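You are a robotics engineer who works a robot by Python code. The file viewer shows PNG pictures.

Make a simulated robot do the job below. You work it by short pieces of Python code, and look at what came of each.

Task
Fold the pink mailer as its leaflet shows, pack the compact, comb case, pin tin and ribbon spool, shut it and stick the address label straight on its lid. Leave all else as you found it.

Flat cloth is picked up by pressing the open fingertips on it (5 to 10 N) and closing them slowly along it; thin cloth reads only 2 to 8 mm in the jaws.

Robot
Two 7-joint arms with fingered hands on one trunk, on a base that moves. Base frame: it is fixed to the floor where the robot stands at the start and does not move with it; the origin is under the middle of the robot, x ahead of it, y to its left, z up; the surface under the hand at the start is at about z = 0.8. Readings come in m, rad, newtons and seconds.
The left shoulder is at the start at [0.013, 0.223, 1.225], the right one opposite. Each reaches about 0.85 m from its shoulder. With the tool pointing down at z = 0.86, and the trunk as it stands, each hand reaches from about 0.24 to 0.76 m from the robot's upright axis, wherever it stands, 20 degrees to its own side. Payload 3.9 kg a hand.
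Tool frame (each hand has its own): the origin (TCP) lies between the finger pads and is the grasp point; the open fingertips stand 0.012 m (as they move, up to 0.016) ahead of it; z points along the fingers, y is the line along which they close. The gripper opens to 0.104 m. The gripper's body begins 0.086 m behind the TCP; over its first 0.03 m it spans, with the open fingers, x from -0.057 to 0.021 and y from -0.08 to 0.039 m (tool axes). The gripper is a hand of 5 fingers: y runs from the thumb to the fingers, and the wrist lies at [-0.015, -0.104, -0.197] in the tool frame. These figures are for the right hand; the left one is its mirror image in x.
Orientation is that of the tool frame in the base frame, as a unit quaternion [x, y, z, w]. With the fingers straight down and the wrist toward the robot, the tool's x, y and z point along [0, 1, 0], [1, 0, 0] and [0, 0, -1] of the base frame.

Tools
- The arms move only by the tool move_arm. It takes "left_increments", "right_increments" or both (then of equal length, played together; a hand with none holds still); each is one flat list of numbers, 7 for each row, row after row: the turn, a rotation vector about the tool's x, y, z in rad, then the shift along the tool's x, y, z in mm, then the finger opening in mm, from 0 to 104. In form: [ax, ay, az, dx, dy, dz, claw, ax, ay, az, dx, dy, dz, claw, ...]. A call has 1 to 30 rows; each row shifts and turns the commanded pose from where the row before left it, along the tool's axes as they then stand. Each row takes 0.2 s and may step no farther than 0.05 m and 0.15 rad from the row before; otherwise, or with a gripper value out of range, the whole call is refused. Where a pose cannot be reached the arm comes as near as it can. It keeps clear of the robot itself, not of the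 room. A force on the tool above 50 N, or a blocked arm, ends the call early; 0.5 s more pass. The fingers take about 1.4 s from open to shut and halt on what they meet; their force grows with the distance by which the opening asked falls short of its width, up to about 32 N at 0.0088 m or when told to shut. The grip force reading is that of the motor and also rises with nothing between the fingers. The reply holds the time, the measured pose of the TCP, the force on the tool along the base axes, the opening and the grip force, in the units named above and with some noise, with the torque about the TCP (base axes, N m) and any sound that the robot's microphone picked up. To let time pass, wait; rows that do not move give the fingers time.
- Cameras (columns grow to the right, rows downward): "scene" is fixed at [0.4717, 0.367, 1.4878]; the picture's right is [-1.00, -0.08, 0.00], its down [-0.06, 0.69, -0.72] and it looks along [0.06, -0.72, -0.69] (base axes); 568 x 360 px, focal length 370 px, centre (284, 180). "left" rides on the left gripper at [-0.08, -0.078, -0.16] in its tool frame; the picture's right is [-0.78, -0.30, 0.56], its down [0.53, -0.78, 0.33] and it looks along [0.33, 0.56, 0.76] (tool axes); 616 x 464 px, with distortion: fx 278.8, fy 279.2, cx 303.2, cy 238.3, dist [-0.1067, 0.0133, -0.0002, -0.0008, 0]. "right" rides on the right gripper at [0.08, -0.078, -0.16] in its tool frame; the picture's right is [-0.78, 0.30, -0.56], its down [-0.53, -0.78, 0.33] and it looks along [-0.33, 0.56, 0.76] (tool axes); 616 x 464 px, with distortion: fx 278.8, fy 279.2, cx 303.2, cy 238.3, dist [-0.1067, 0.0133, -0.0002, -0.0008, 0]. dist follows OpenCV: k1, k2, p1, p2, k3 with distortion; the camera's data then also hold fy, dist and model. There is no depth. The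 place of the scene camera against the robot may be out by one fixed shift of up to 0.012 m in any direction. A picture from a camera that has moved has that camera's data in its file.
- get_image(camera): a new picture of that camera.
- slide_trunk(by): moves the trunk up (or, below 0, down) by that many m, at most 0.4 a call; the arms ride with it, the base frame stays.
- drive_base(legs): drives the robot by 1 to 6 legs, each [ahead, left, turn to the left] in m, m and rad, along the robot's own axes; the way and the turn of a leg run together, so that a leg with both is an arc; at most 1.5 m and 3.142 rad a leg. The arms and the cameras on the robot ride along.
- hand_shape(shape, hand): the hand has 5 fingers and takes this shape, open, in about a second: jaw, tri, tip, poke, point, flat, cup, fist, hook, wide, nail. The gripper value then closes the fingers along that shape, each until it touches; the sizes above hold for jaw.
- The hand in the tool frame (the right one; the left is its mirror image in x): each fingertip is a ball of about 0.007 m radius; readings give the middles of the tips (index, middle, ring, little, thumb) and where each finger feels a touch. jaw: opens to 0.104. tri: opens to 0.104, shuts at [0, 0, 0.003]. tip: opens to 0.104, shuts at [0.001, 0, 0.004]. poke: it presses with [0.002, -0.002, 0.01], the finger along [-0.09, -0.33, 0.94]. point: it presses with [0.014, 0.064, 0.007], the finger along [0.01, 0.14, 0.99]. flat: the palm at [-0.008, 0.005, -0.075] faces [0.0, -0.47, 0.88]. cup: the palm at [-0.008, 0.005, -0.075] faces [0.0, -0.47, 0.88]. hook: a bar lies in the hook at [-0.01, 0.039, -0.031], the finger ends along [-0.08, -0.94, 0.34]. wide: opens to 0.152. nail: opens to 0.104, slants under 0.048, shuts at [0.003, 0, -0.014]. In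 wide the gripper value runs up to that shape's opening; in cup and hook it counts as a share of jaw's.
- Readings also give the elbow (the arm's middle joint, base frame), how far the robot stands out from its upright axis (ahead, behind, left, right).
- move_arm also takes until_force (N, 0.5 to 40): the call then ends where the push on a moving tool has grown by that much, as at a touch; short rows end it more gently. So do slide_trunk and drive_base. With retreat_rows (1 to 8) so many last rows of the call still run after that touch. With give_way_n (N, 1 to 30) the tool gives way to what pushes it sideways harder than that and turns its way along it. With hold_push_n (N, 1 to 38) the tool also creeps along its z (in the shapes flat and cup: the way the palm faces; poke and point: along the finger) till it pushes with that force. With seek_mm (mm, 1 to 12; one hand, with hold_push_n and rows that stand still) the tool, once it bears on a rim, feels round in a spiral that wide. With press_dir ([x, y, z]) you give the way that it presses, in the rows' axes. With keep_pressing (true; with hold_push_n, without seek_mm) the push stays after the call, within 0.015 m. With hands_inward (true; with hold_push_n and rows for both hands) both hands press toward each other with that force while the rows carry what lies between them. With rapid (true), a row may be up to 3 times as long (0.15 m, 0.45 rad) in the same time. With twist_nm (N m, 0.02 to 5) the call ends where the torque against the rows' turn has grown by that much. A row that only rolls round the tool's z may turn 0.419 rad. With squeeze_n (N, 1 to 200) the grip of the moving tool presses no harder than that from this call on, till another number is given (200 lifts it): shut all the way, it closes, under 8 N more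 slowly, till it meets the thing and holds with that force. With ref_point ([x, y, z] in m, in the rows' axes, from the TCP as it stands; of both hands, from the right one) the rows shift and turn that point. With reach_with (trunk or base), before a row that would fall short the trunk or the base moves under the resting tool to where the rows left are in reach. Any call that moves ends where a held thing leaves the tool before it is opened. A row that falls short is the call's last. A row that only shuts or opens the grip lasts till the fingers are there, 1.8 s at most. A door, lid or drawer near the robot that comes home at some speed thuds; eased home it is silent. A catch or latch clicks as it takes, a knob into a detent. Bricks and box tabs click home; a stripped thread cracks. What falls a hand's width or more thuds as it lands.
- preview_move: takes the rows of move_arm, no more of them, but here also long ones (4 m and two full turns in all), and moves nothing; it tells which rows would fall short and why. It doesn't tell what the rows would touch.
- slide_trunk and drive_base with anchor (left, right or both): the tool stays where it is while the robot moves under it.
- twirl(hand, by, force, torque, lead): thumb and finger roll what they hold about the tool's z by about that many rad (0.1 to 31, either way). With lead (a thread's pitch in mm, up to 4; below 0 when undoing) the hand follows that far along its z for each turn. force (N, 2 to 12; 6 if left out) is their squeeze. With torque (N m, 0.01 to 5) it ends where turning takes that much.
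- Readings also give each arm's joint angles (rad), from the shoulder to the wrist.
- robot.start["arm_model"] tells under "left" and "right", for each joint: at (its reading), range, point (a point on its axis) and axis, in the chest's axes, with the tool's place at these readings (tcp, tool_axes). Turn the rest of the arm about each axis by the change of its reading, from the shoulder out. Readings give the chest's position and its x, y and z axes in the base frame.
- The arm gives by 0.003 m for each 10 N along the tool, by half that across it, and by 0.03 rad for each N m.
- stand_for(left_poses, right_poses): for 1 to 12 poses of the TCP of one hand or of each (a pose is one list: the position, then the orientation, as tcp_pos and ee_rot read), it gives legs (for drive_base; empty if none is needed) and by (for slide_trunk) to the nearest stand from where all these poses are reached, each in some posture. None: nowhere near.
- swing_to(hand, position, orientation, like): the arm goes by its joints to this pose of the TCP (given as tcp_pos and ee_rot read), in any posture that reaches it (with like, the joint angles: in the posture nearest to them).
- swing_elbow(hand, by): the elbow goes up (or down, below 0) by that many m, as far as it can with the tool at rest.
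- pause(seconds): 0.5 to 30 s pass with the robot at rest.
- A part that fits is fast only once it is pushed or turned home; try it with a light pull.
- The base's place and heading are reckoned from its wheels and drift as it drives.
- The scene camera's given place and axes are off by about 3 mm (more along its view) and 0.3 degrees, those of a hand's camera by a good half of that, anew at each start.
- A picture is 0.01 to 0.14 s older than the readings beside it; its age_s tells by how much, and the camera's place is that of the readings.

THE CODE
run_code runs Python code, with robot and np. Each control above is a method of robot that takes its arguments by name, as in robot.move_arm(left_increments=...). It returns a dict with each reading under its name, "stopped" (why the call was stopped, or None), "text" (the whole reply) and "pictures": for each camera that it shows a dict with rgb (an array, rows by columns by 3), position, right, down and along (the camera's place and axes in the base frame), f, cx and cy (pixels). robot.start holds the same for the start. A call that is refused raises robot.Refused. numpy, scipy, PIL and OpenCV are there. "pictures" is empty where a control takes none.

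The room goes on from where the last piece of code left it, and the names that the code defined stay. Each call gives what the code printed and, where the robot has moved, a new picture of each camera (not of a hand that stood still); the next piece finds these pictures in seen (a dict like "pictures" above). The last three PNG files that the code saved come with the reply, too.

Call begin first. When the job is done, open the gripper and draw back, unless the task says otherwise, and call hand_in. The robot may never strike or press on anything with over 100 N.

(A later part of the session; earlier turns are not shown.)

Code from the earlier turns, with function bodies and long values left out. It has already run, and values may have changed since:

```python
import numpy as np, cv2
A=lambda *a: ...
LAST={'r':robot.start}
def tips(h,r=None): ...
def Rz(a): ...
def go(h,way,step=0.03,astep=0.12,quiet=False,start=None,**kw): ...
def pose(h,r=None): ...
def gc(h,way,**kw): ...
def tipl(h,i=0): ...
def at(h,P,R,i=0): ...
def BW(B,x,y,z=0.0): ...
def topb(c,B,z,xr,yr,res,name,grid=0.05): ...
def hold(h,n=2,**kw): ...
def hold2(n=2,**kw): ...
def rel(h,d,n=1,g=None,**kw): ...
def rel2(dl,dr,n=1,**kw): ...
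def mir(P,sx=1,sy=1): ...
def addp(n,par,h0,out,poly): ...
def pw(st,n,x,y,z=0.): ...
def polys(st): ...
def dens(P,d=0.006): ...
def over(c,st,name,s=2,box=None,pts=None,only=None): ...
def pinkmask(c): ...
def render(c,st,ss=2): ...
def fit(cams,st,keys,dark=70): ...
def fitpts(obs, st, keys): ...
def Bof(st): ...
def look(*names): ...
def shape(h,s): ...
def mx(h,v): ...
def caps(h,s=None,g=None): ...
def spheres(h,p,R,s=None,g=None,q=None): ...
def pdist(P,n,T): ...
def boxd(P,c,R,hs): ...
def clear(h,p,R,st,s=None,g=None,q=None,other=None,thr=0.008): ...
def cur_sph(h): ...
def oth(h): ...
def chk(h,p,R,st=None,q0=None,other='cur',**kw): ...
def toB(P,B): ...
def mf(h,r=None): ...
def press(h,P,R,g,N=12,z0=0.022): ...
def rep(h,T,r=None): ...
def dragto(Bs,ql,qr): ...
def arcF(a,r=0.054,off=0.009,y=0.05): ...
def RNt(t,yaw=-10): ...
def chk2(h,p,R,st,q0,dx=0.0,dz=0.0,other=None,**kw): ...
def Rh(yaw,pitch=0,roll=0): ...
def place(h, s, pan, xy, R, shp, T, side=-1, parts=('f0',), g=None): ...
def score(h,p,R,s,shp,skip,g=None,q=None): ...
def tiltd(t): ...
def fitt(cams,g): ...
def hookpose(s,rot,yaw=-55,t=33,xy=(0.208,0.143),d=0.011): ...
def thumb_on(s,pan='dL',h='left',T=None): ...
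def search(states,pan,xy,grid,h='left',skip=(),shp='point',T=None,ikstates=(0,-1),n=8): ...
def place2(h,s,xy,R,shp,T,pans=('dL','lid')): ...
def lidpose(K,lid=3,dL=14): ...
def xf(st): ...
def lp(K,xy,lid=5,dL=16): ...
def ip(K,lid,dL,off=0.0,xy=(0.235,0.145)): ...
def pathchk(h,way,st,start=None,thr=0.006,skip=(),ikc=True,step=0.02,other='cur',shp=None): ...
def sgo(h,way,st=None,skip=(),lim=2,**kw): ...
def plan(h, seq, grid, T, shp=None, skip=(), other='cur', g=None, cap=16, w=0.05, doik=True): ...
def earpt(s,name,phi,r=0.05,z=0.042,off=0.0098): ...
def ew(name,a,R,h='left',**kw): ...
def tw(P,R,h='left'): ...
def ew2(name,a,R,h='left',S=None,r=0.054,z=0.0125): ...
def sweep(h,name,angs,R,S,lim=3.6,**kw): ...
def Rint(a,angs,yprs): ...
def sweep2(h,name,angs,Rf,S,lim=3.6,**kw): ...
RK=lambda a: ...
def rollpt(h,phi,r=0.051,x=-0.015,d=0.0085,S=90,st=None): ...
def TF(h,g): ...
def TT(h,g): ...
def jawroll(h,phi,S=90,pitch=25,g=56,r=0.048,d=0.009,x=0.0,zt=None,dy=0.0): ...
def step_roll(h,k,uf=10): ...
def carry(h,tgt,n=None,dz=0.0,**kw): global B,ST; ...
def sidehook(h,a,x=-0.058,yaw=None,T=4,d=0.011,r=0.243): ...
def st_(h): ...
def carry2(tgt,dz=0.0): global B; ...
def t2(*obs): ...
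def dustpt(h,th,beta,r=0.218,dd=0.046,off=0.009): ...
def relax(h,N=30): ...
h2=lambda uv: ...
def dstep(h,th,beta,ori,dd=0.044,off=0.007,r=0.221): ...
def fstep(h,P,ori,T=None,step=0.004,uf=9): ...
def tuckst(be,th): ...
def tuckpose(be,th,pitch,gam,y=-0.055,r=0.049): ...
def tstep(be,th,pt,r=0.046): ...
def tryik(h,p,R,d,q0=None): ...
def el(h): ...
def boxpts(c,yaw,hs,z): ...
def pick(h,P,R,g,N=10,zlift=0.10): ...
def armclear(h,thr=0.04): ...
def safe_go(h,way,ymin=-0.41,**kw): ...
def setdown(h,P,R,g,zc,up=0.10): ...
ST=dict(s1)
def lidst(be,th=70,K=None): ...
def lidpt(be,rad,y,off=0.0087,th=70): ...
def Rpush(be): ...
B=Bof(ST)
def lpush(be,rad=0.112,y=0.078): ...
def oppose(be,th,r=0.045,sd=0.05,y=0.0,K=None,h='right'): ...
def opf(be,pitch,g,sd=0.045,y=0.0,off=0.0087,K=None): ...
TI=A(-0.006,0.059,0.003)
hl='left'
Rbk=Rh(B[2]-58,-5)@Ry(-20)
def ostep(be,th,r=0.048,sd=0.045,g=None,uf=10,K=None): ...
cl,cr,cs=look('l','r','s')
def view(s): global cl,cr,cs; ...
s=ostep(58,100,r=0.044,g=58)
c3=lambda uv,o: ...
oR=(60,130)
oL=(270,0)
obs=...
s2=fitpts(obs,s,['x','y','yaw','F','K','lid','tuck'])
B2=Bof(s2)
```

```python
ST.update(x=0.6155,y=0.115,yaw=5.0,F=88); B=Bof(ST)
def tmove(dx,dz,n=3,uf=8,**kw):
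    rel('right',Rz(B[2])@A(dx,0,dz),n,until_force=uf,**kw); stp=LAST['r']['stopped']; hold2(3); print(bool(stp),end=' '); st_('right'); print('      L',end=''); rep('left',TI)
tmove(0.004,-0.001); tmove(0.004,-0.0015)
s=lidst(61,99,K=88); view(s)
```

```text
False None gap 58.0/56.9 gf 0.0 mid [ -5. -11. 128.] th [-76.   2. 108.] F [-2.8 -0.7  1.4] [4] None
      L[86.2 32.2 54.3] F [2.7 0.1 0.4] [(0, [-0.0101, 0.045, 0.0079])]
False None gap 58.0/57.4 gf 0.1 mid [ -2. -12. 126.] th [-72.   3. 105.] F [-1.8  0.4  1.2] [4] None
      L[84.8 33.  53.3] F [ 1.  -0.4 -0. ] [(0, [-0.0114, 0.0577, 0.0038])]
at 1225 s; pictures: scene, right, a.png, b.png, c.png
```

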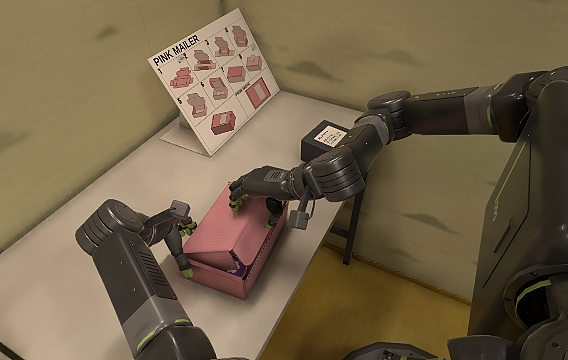

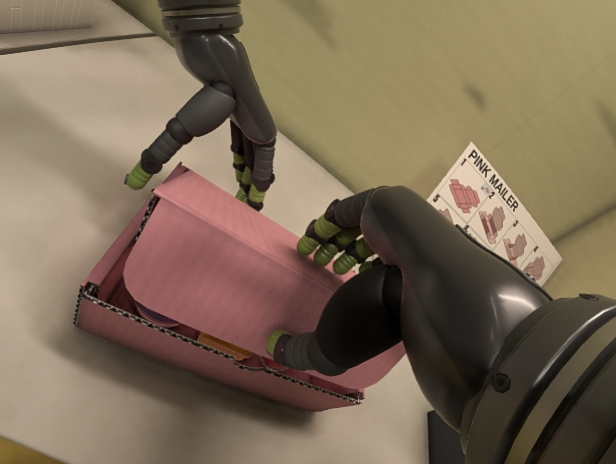

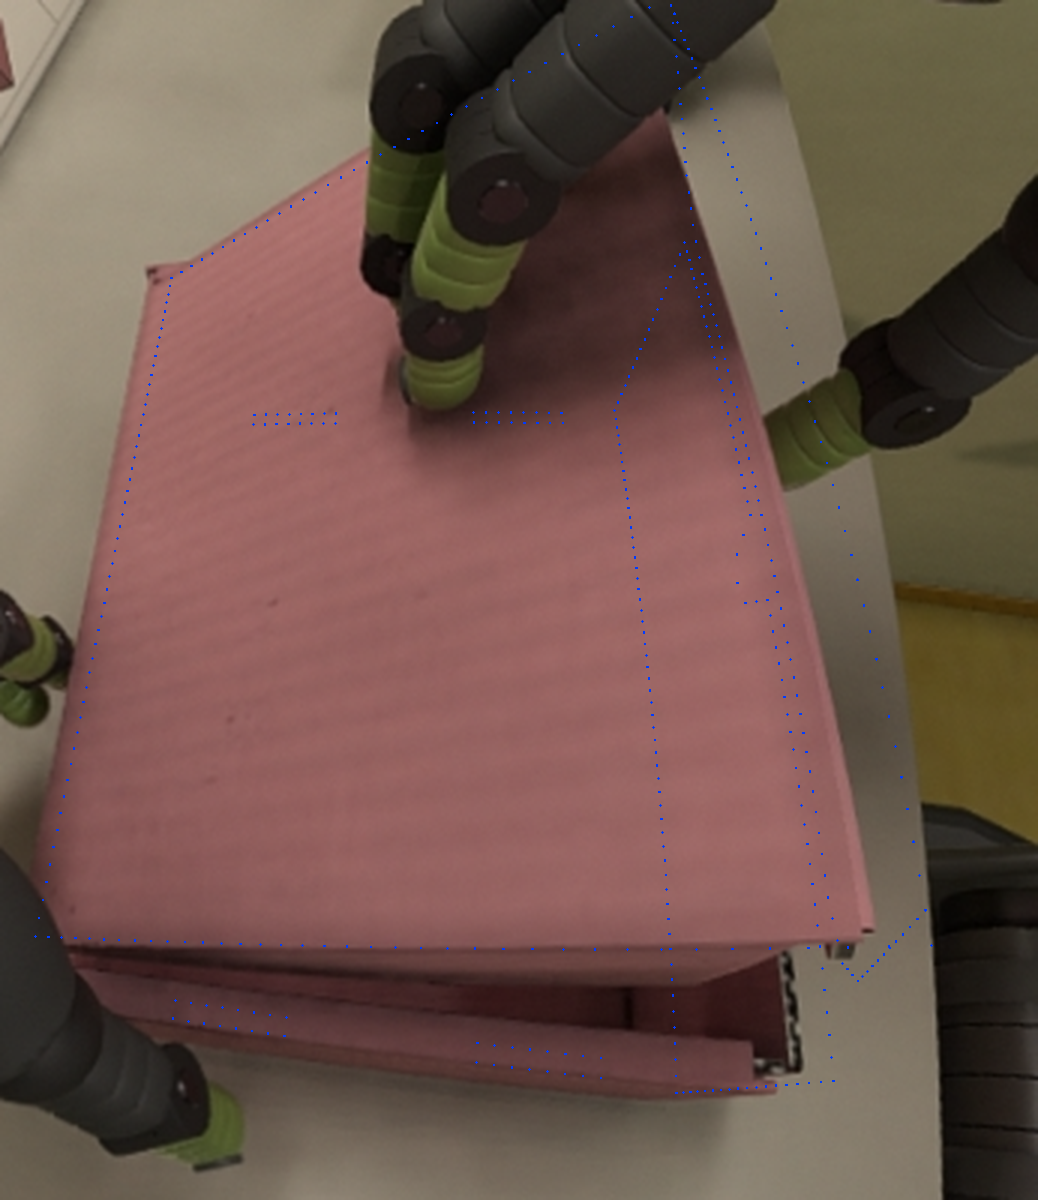

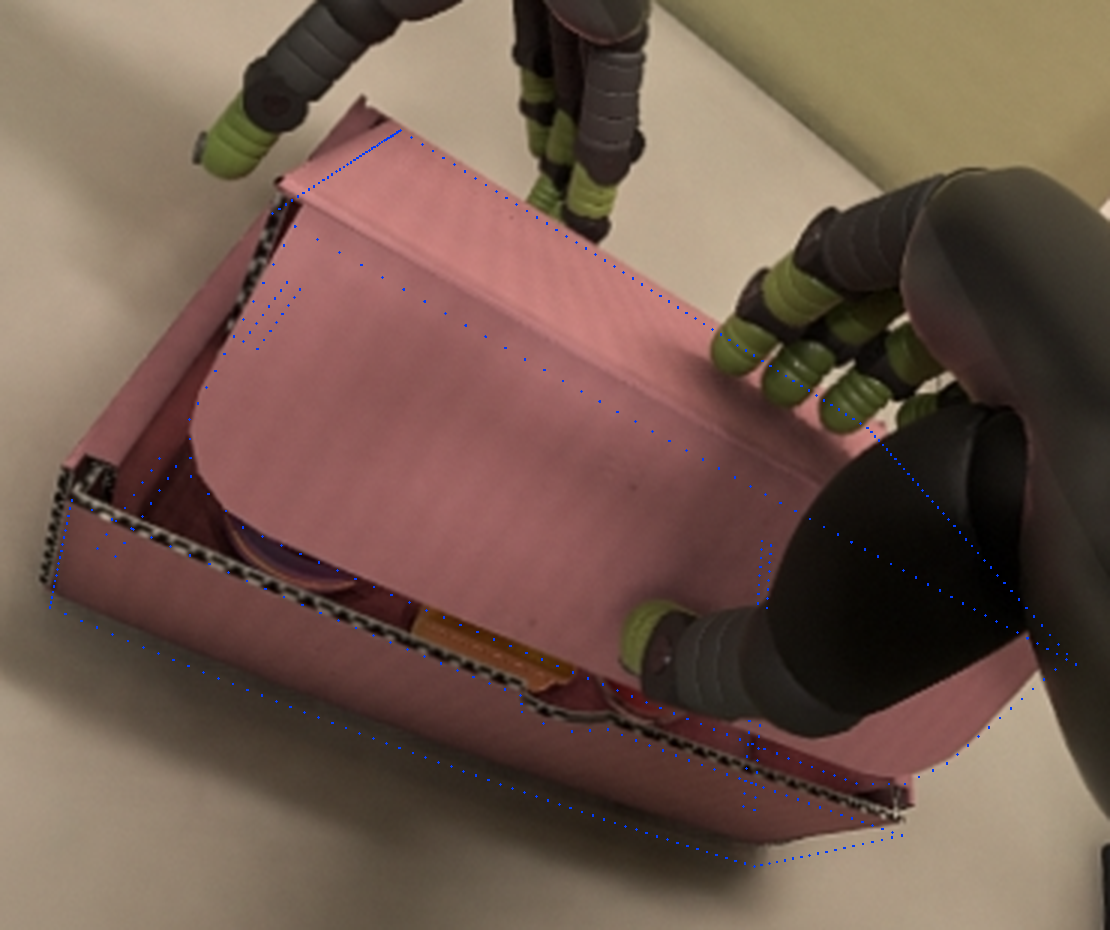

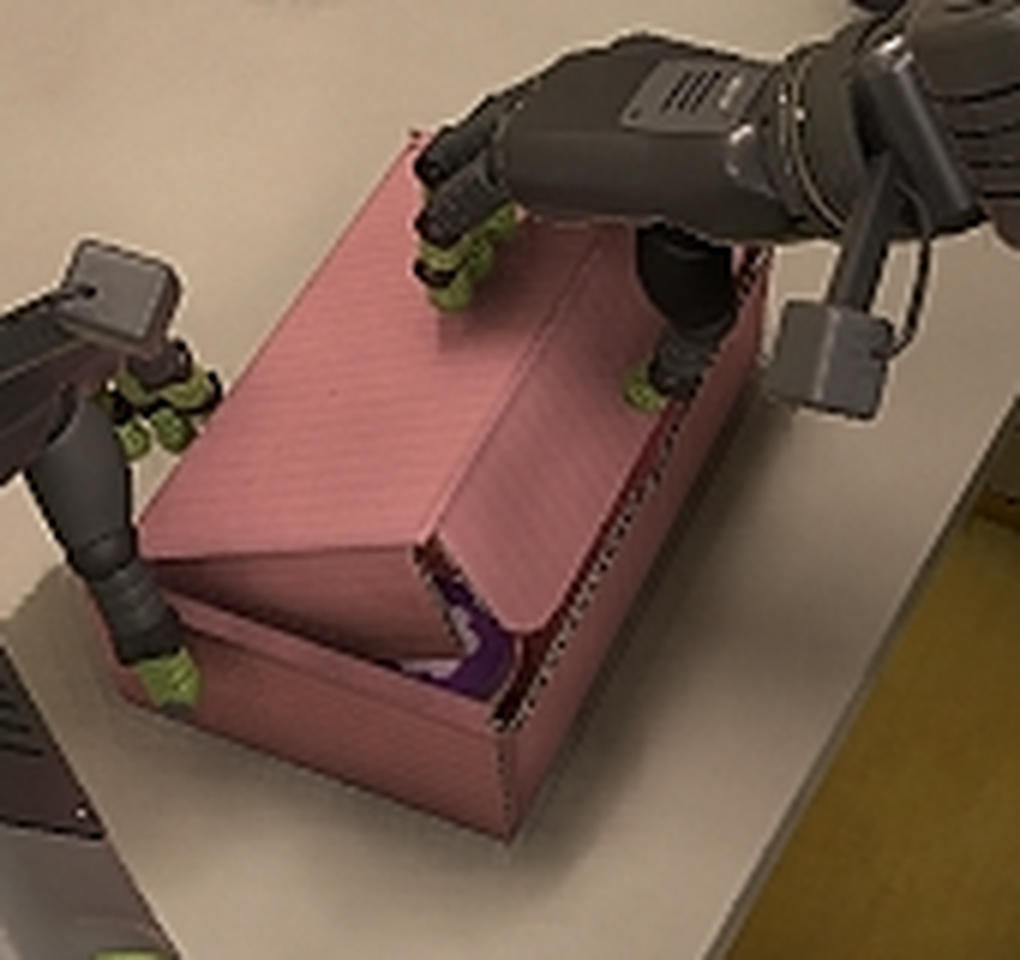

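```python
print(A(LAST['r']['left_fingertips']).round(4).tolist(), LAST['r']['left_finger_gap'])
rel('left',Rz(B[2])@A(-0.003,0,0),2); hold2(2); rep('left',TI); print(tipl('left',0)); st_('right')
tmove(0.003,-0.001); print(tipl('left',0))
view(s)
```

```text
[[-0.0052, 0.059, 0.0023], [0.0111, 0.0589, 0.0038], [0.0272, 0.0606, 0.0004], [0.0434, 0.0567, -0.0194], [0.0002, -0.0596, 0.0015]] 0.0963
[82.5 35.3 53.1] F [3.4 1.3 0.7] [(0, [-0.0102, 0.0477, 0.007])]
[-0.007   0.0503  0.0055]
None gap 58.0/58.6 gf 0.1 mid [ -2. -11. 126.] th [-72.   3. 105.] F [-2.2 -0.8  1.5] [4] None
False None gap 58.0/57.9 gf 0.1 mid [  2. -11. 126.] th [-68.   2. 106.] F [-3.2 -0.9  1.3] [4] None
      L[82.5 35.3 53.1] F [3.3 0.8 0.9] [(0, [-0.01, 0.0482, 0.0067])]
[-0.007   0.0503  0.0055]
at 1231 s; pictures: scene, right, a.png, b.png, c.png
```

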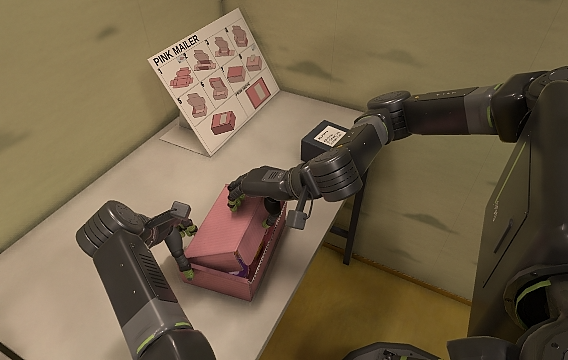

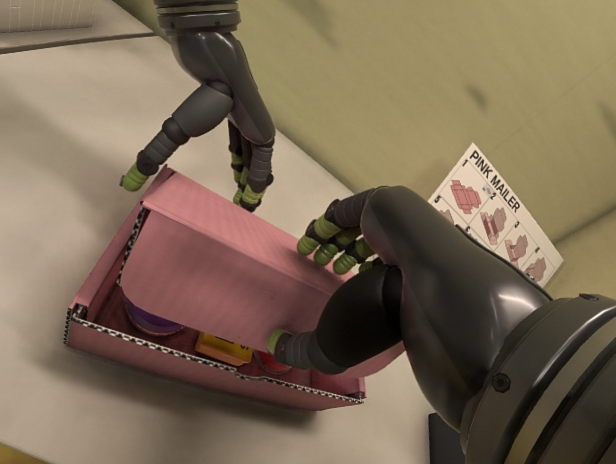

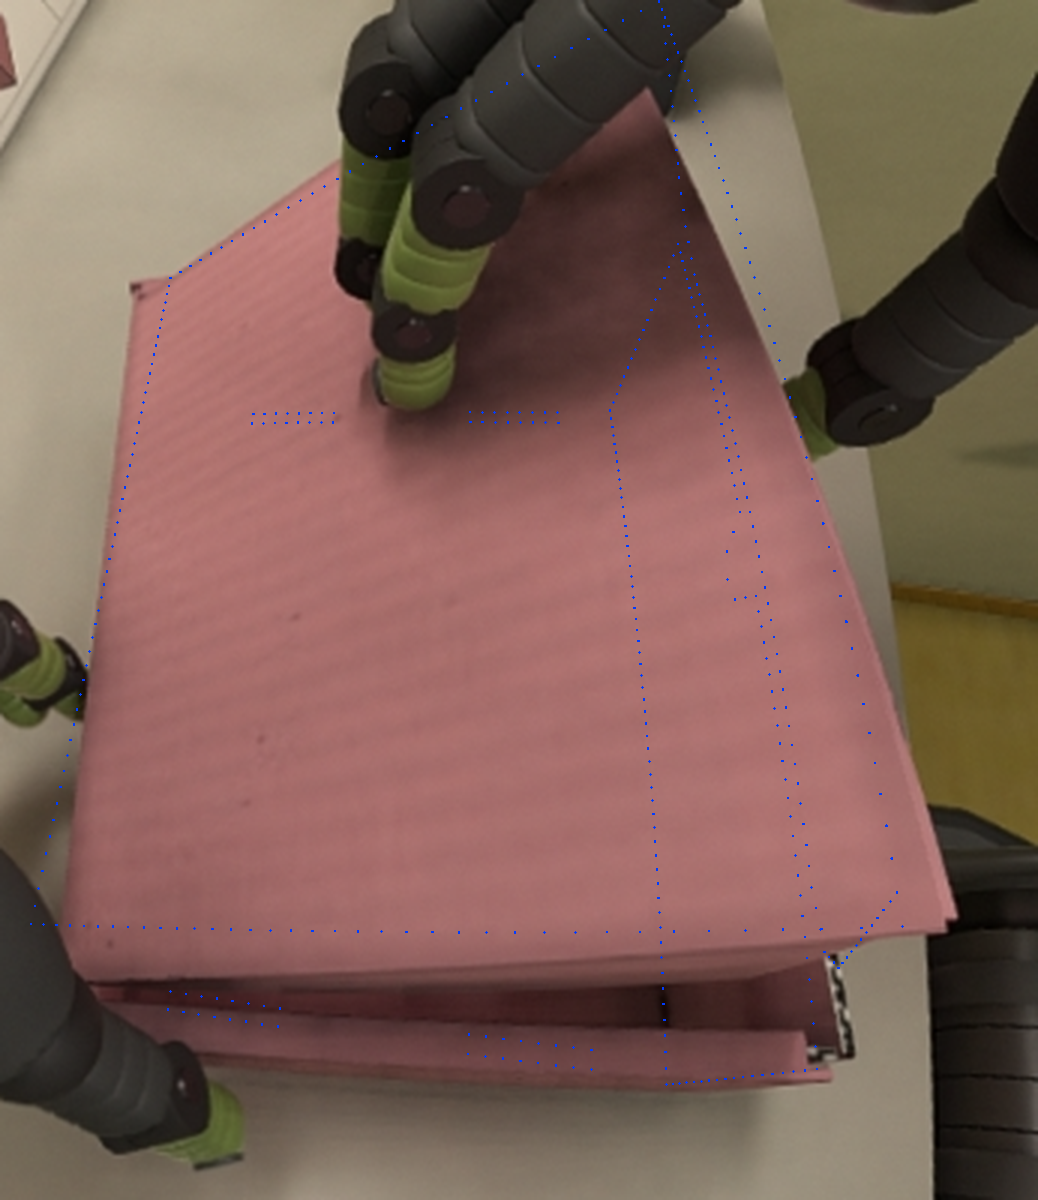

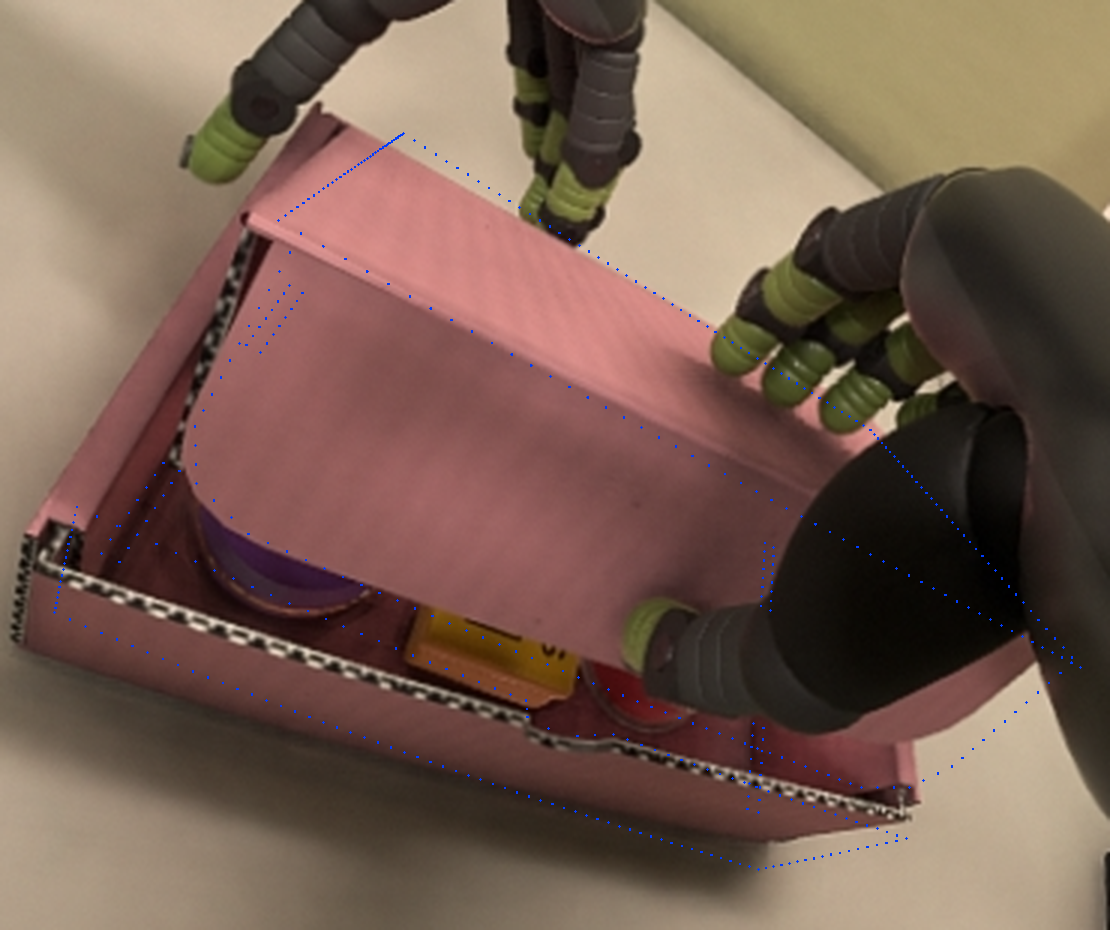

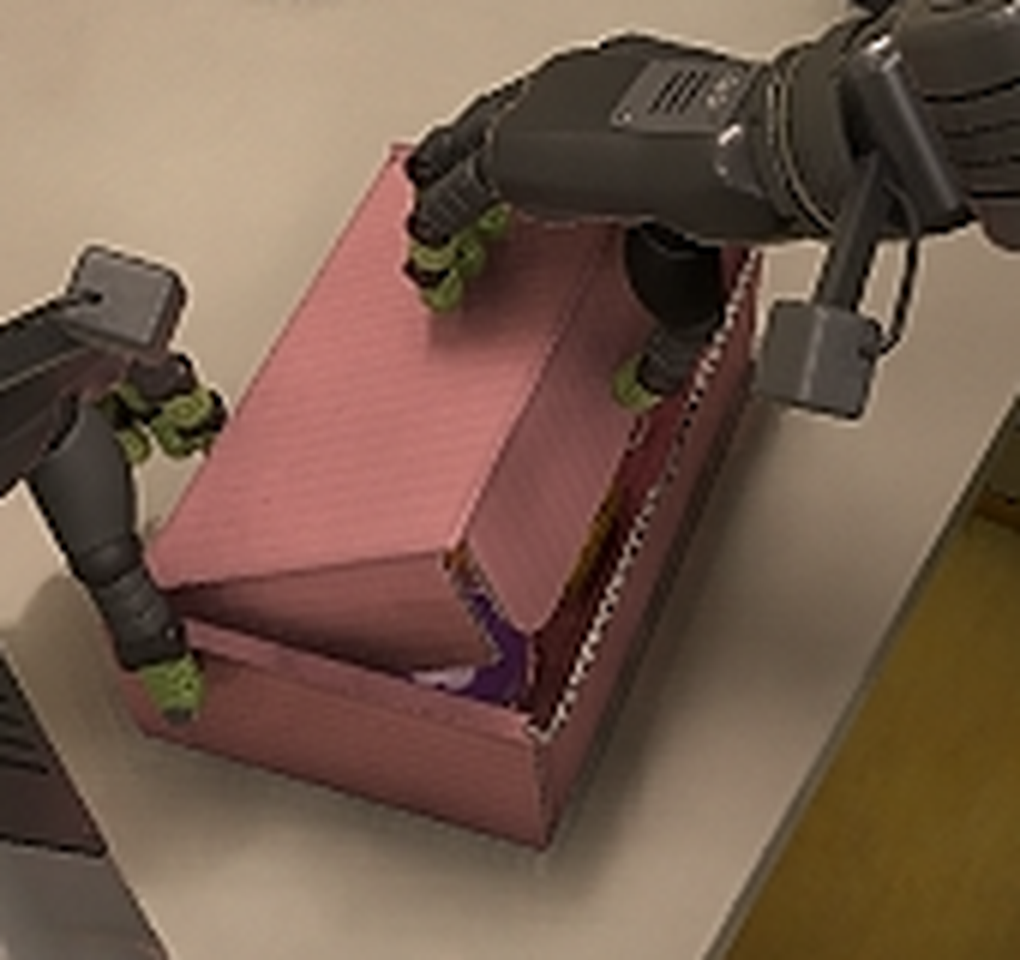

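```python
obs=[(cr,c3((42,560),oR),'F',(-0.143,0.1135)),(cr,c3((906,816),oR),'F',(-0.143,-0.1135)),(cr,c3((32,648),oR),'F',(-0.0745,0.1135)),(cr,c3((772,841),oR),'F',(-0.0745,-0.1135)),
(cr,c3((250,222),oR),'lid',(0.29,0.105)),(cr,c3((320,106),oR),'K',(0.1435,0.1135)),
(cl,c3((134,287),oL),'K',(0.1435,-0.1135)),(cl,c3((940,925),oL),'lid',(0.29,0.105)),(cl,c3((845,1052),oL),'F',(-0.143,0.1135)),(cl,c3((648,92),oL),'lid',(0.29,-0.105))]
s2=fitpts(obs,s,['x','y','yaw','F','K','lid']); print({k:s2[k] for k in ['x','y','yaw','F','K','lid']},'beta',s2['lid']+s2['K']-90)
B2=Bof(s2); T=toB(tips('right')[4],B2); C=toB(pw(s2,'lid',0.29,0),B2); v=T-C; d=np.hypot(v[0],v[2]); an=np.degrees(np.arctan2(v[2],v[0]))%360+np.degrees(np.arcsin(0.0087/d)); th=an-(s2['lid']+s2['K']); s2['tuck']=th
print('thumb',T,'C',C,'theta',th,'r',np.sqrt(d*d-0.0087**2),'tip',toB(pw(s2,'tuck',0.353,0),B2),'Ftop',toB(pw(s2,'F',-0.143,0),B2),'stop',toB(tips('left')[0],B2))
over(cr,s2,'b.png',3,box=(60,130,430,440),only=['tuck','F','lid']); over(cs,s2,'c.png',6,box=(160,160,330,320),only=['tuck','F','lid'])
```

```text
res px [  3.8  -5.   -0.2  -0.4   1.2  -1.3  -4.3   2.4  -2.5  12.9   8.5   0.8   1.4  -0.9  -2.7   8.5   6.4   5.7  -9.2 -20.6]
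{'x': 0.614, 'y': 0.1196, 'yaw': 8.8593, 'F': 87.9623, 'K': 84.4957, 'lid': 68.8049} beta 63.3006
thumb [-0.0666  0.0017  0.1056] C [-0.0498 -0.      0.1345] theta 101.53274857249488 r 0.03225672533510621 tip [-0.0662 -0.      0.0737] Ftop [-0.0769  0.      0.0685] stop [0.08   0.032  0.0518]
at 1231 s; pictures: b.png, c.png
```

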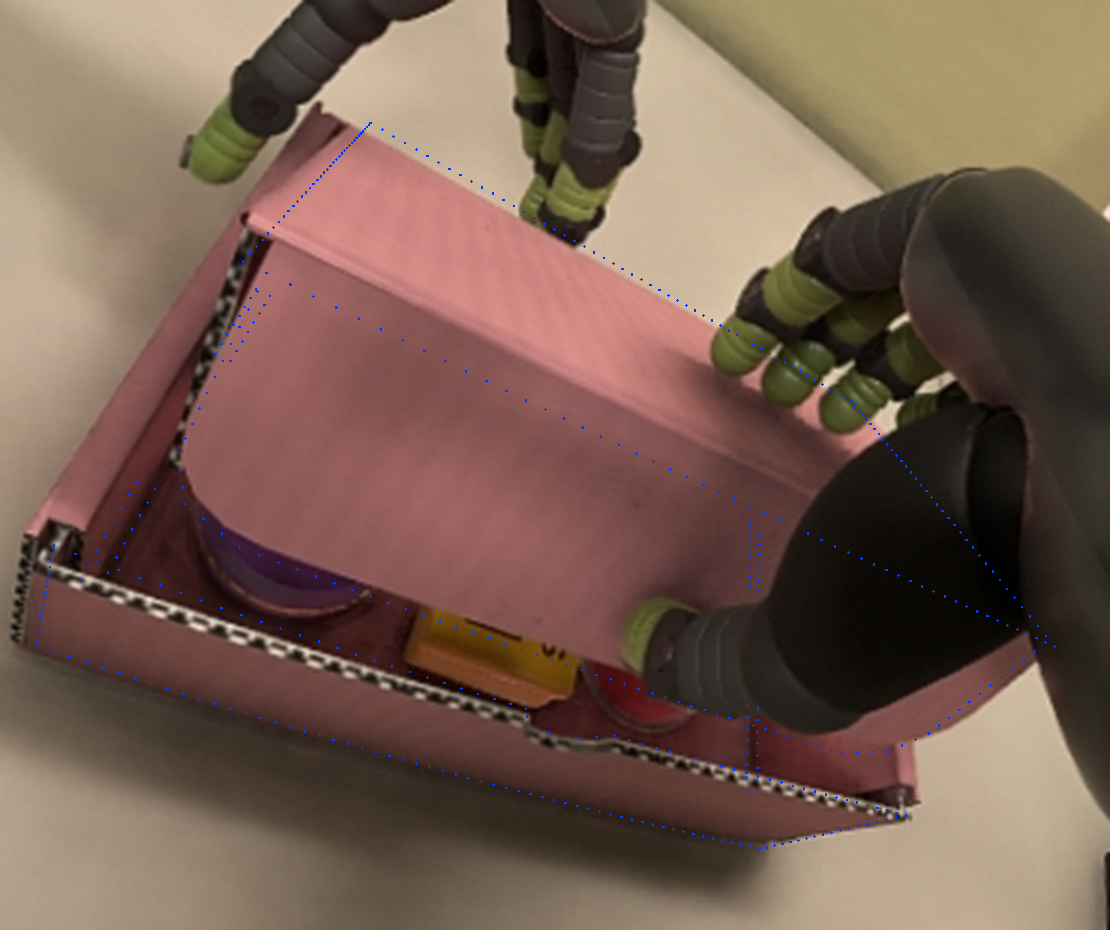

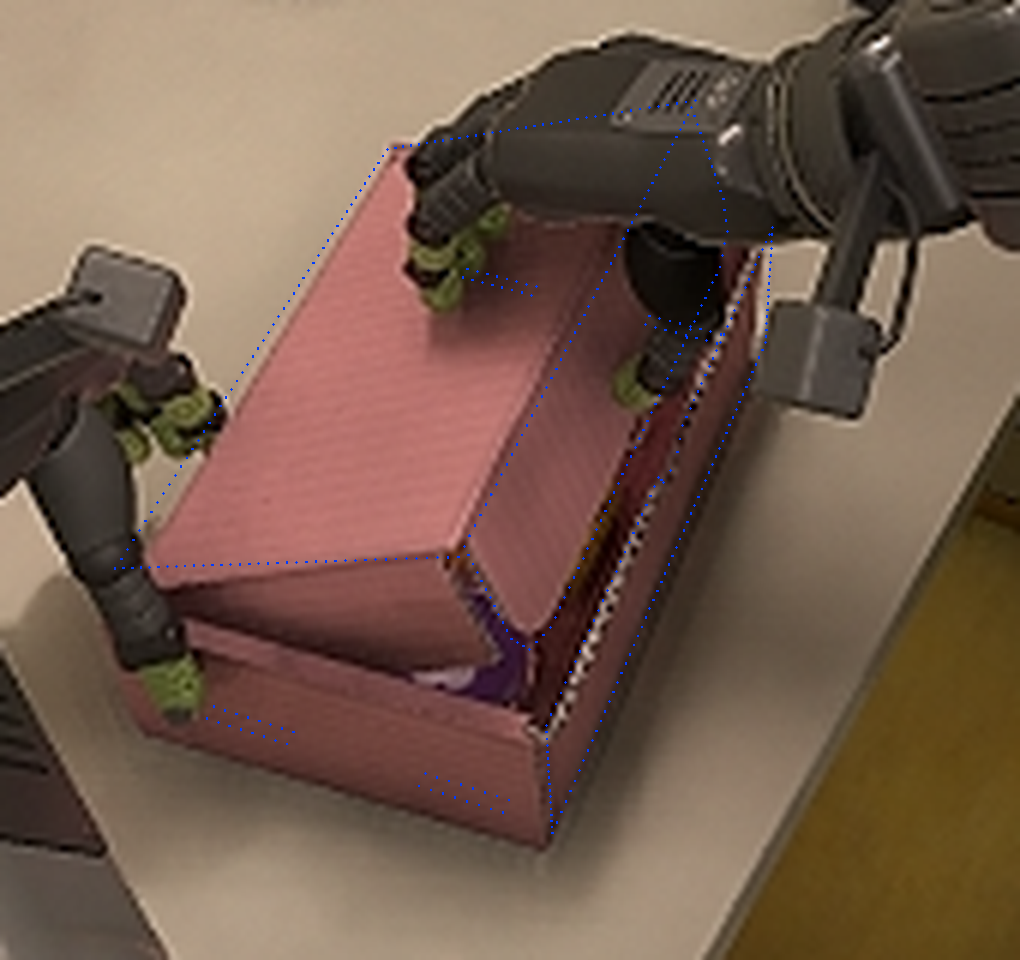

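```python
s2=fitpts(obs[:-1],s,['x','y','yaw','F','K','lid']); print({k:s2[k] for k in ['x','y','yaw','F','K','lid']},'beta',s2['lid']+s2['K']-90)
B2=Bof(s2); T=toB(tips('right')[4],B2); C=toB(pw(s2,'lid',0.29,0),B2); v=T-C; d=np.hypot(v[0],v[2]); an=np.degrees(np.arctan2(v[2],v[0]))%360+np.degrees(np.arcsin(0.0087/d)); th=an-(s2['lid']+s2['K']); s2['tuck']=th
print('thumb',T,'C',C,'theta',th,'r',np.sqrt(d*d-0.0087**2),'tip',toB(pw(s2,'tuck',0.353,0),B2),'Ftop',toB(pw(s2,'F',-0.143,0),B2),'stop',toB(tips('left')[0],B2))
over(cr,s2,'b.png',3,box=(60,130,430,440),only=['tuck','F','lid']); over(cs,s2,'c.png',6,box=(160,160,330,320),only=['tuck','F','lid'])
```

```text
res px [ 4.6 -3.4  0.2 -3.4  1.4  0.5 -3.7  0.4  4.3  1.4  6.6  0.5 -0.9  0.3  1.6  3.4  7.4  4.2]
{'x': 0.6144, 'y': 0.12, 'yaw': 9.6969, 'F': 88.3727, 'K': 84.4315, 'lid': 65.9092} beta 60.3407
thumb [-0.067   0.0024  0.1056] C [-0.0461  0.      0.1412] theta 101.35220141940795 r 0.0402920675313478 tip [-0.0659  0.      0.0814] Ftop [-0.0764  0.      0.0685] stop [0.08   0.0305 0.0518]
at 1231 s; pictures: b.png, c.png
```

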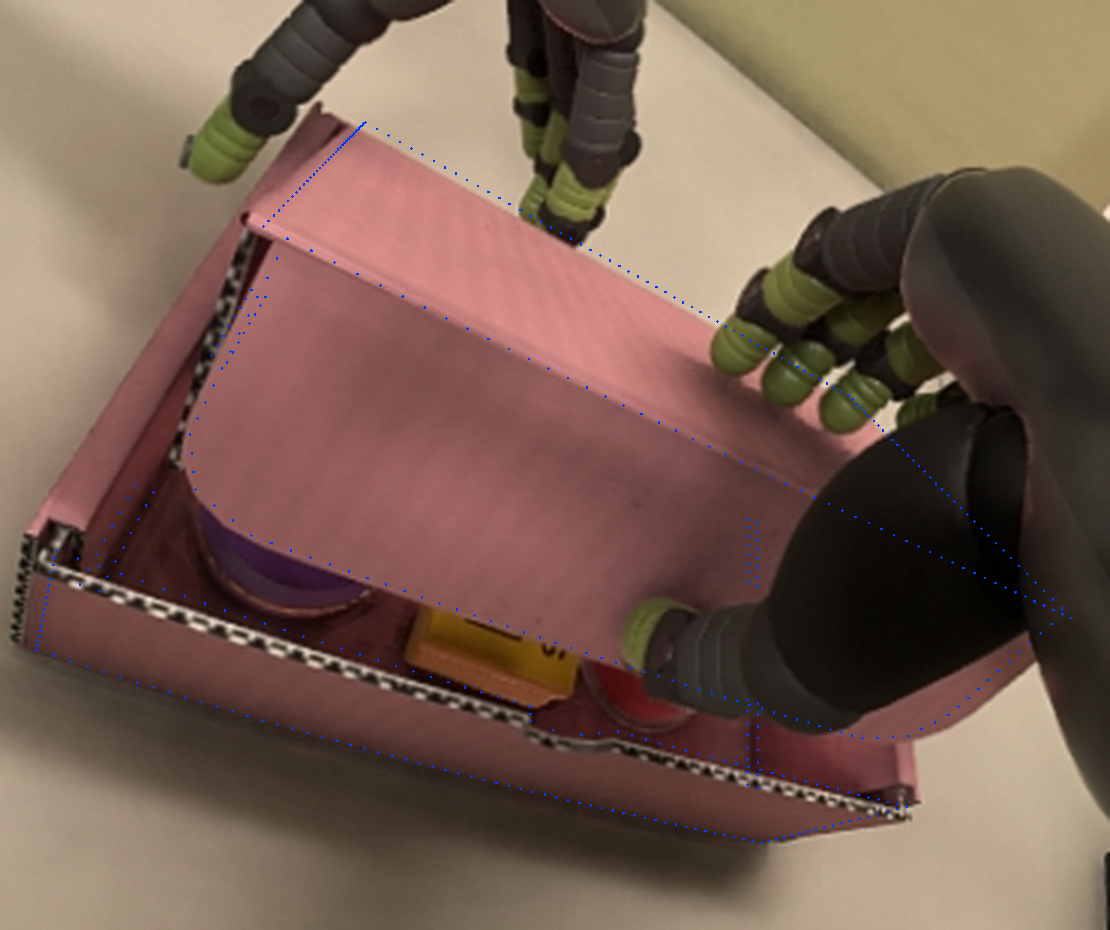

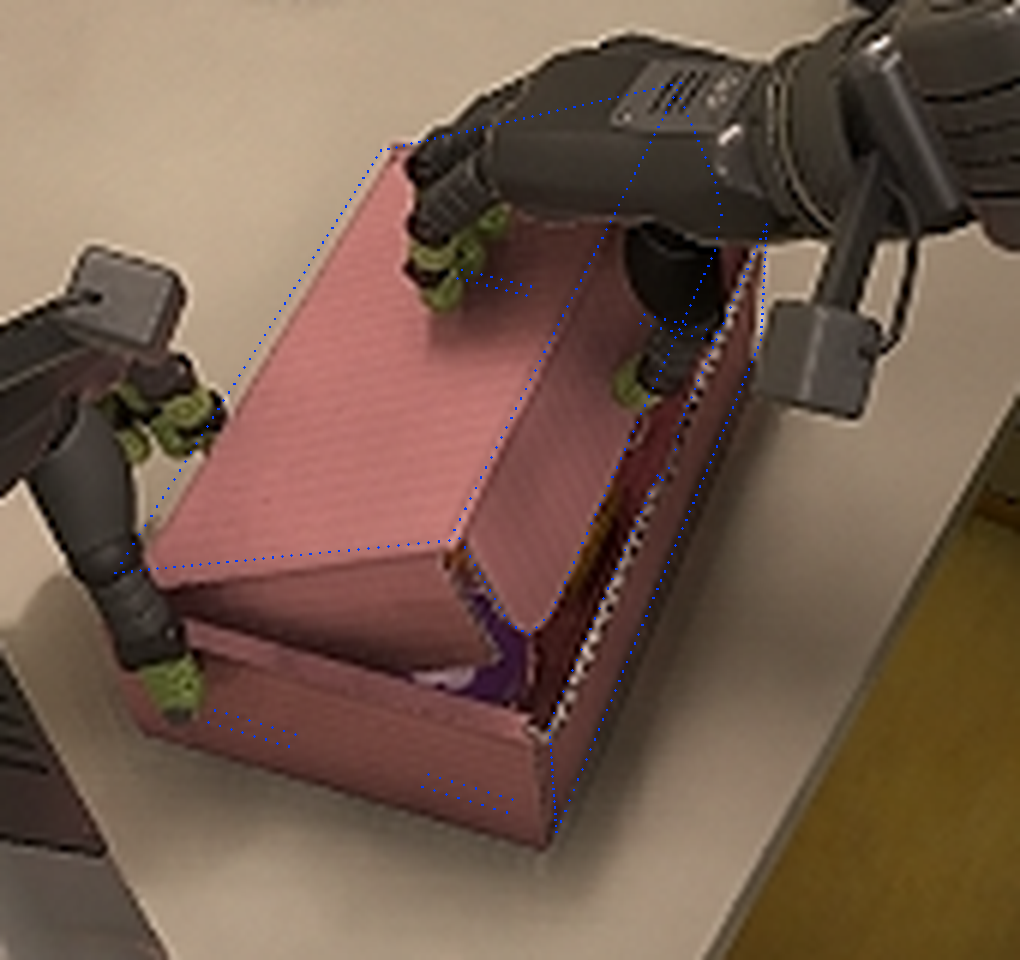

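```python
ST.update(x=0.6135,y=0.1205,yaw=9.7,F=88); B=Bof(ST)
tmove(-0.0035,-0.012,4); tmove(-0.002,-0.010,4)
s=lidst(69,99,K=86); view(s)
```

```text
False None gap 58.0/59.0 gf 0.2 mid [ -1. -18. 114.] th [-71.   2.  92.] F [-1.8 -0.1  1.8] [1, 4] None
      L[86.4 21.3 52.4] F [ 2.2 -0.   0.3] [(0, [-0.0098, 0.049, 0.0066])]
False None gap 58.0/57.1 gf 0.0 mid [ -4. -20. 105.] th [-72.   1.  83.] F [-3.5 -0.1  3.2] [1, 4] None
      L[86.4 21.5 52.6] F [ 3.1 -0.4  0.3] [(0, [-0.0106, 0.049, 0.0074])]
at 1238 s; pictures: scene, right, a.png, b.png, c.png
```

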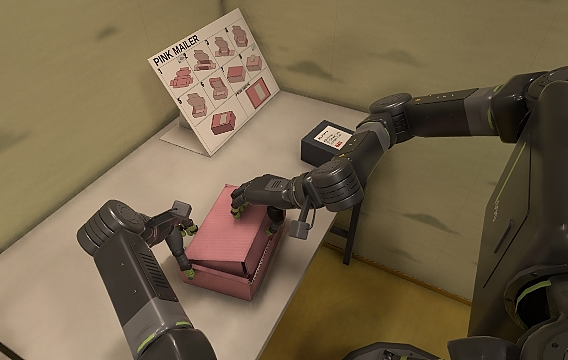

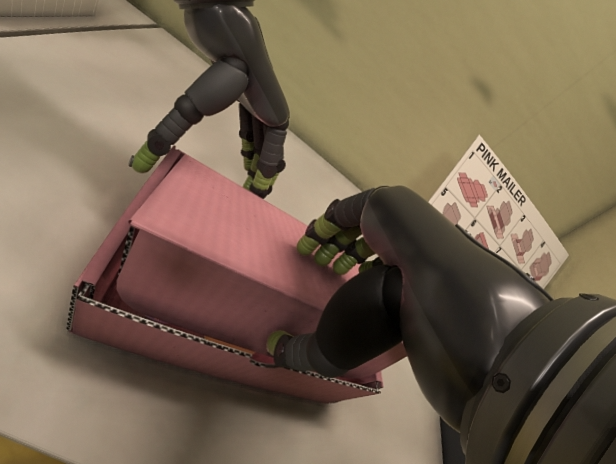

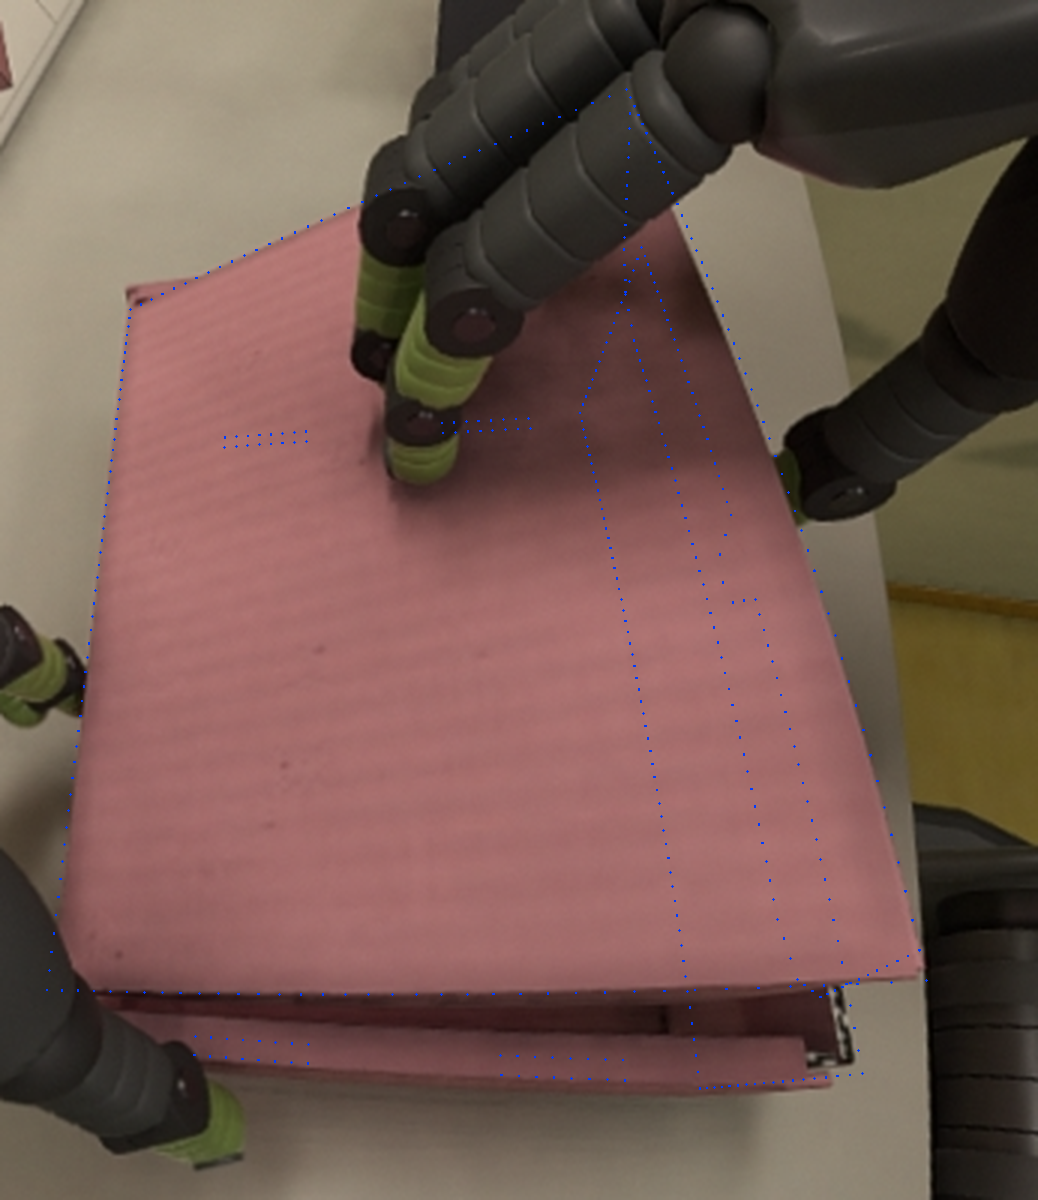

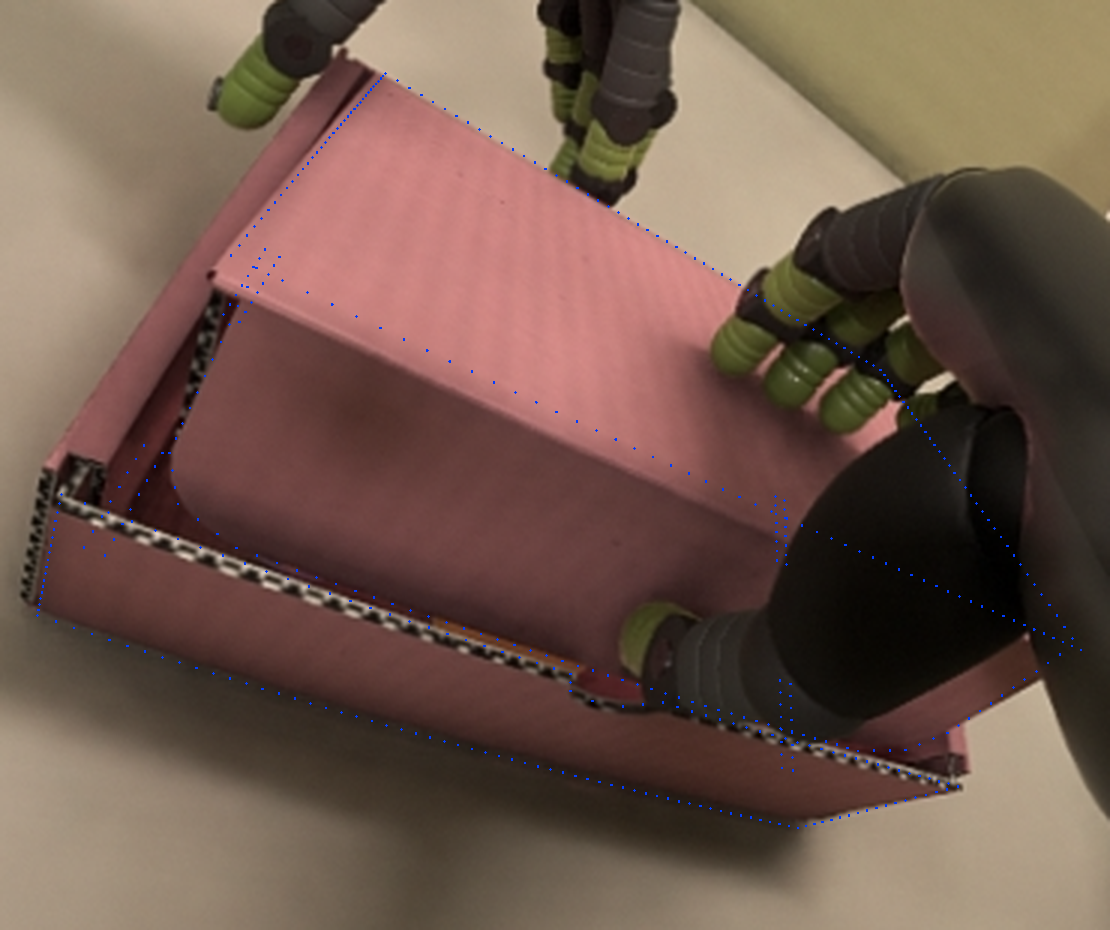

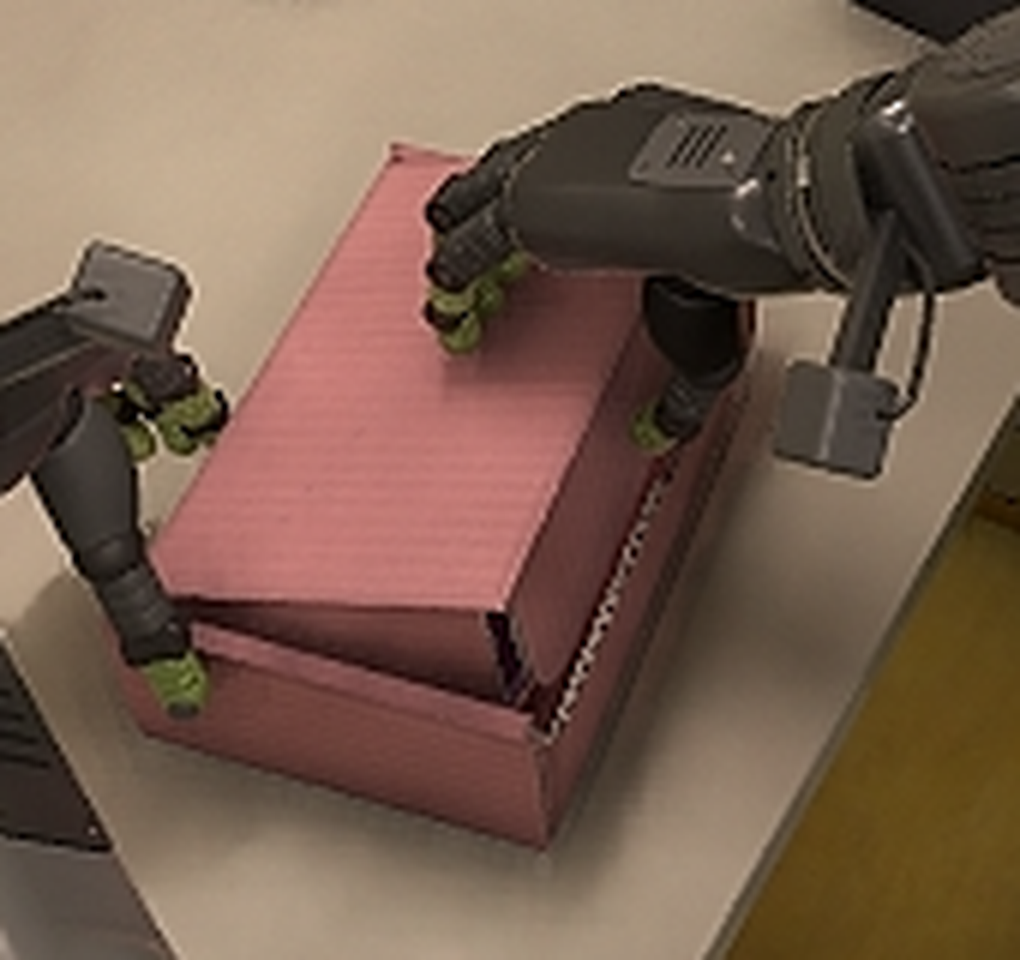

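```python
h='right'
tmove(-0.0005,-0.003,2)
Pf=tips(h)[1].copy(); p,R=pose(h); Pf=p+R@TF(h,58); print(toB(Pf,B))
for i,(g,pt) in enumerate(((64,15),(70,13),(78,11),(86,9))):
    R=Rh(2.6+(i+1)*1.5,pt); P=Pf+A(-0.0004,0,-0.0012)*(i+1)
    go(h,[(P-R@TF(h,g),R,g,2)],quiet=True); hold2(2); st_(h)
print('      L',end=''); rep('left',TI)
s=lidst(73,92,K=87); view(s)
```

```text
False None gap 58.0/58.2 gf 1.9 mid [ -3. -18. 103.] th [-72.   2.  81.] F [-2.2  0.3  2.3] [0, 1, 2, 4] None
      L[86.5 21.7 52.3] F [ 2.4 -0.2  0.2] [(0, [-0.0096, 0.0493, 0.0072])]
[-0.0032 -0.0183  0.1026]
None gap 64.0/62.7 gf 0.1 mid [ -5. -18. 100.] th [-80.  -0.  80.] F [-0.1  0.1  0.1] [] None
None gap 70.0/69.3 gf 0.0 mid [ -4. -17. 100.] th [-86.  -1.  81.] F [-0.1 -0.6  1. ] [0] None
None gap 78.0/79.0 gf 0.0 mid [ -4. -18. 100.] th [-95.  -4.  83.] F [ 0.  -0.   0.1] [] None
None gap 86.0/86.7 gf 0.1 mid [ -3. -19. 100.] th [-104.   -5.   83.] F [0.8 0.3 2.3] [0, 1] None
      L[85.5 21.5 53. ] F [-0.   0.   0.3] None
at 1249 s; pictures: scene, right, a.png, b.png, c.png
```

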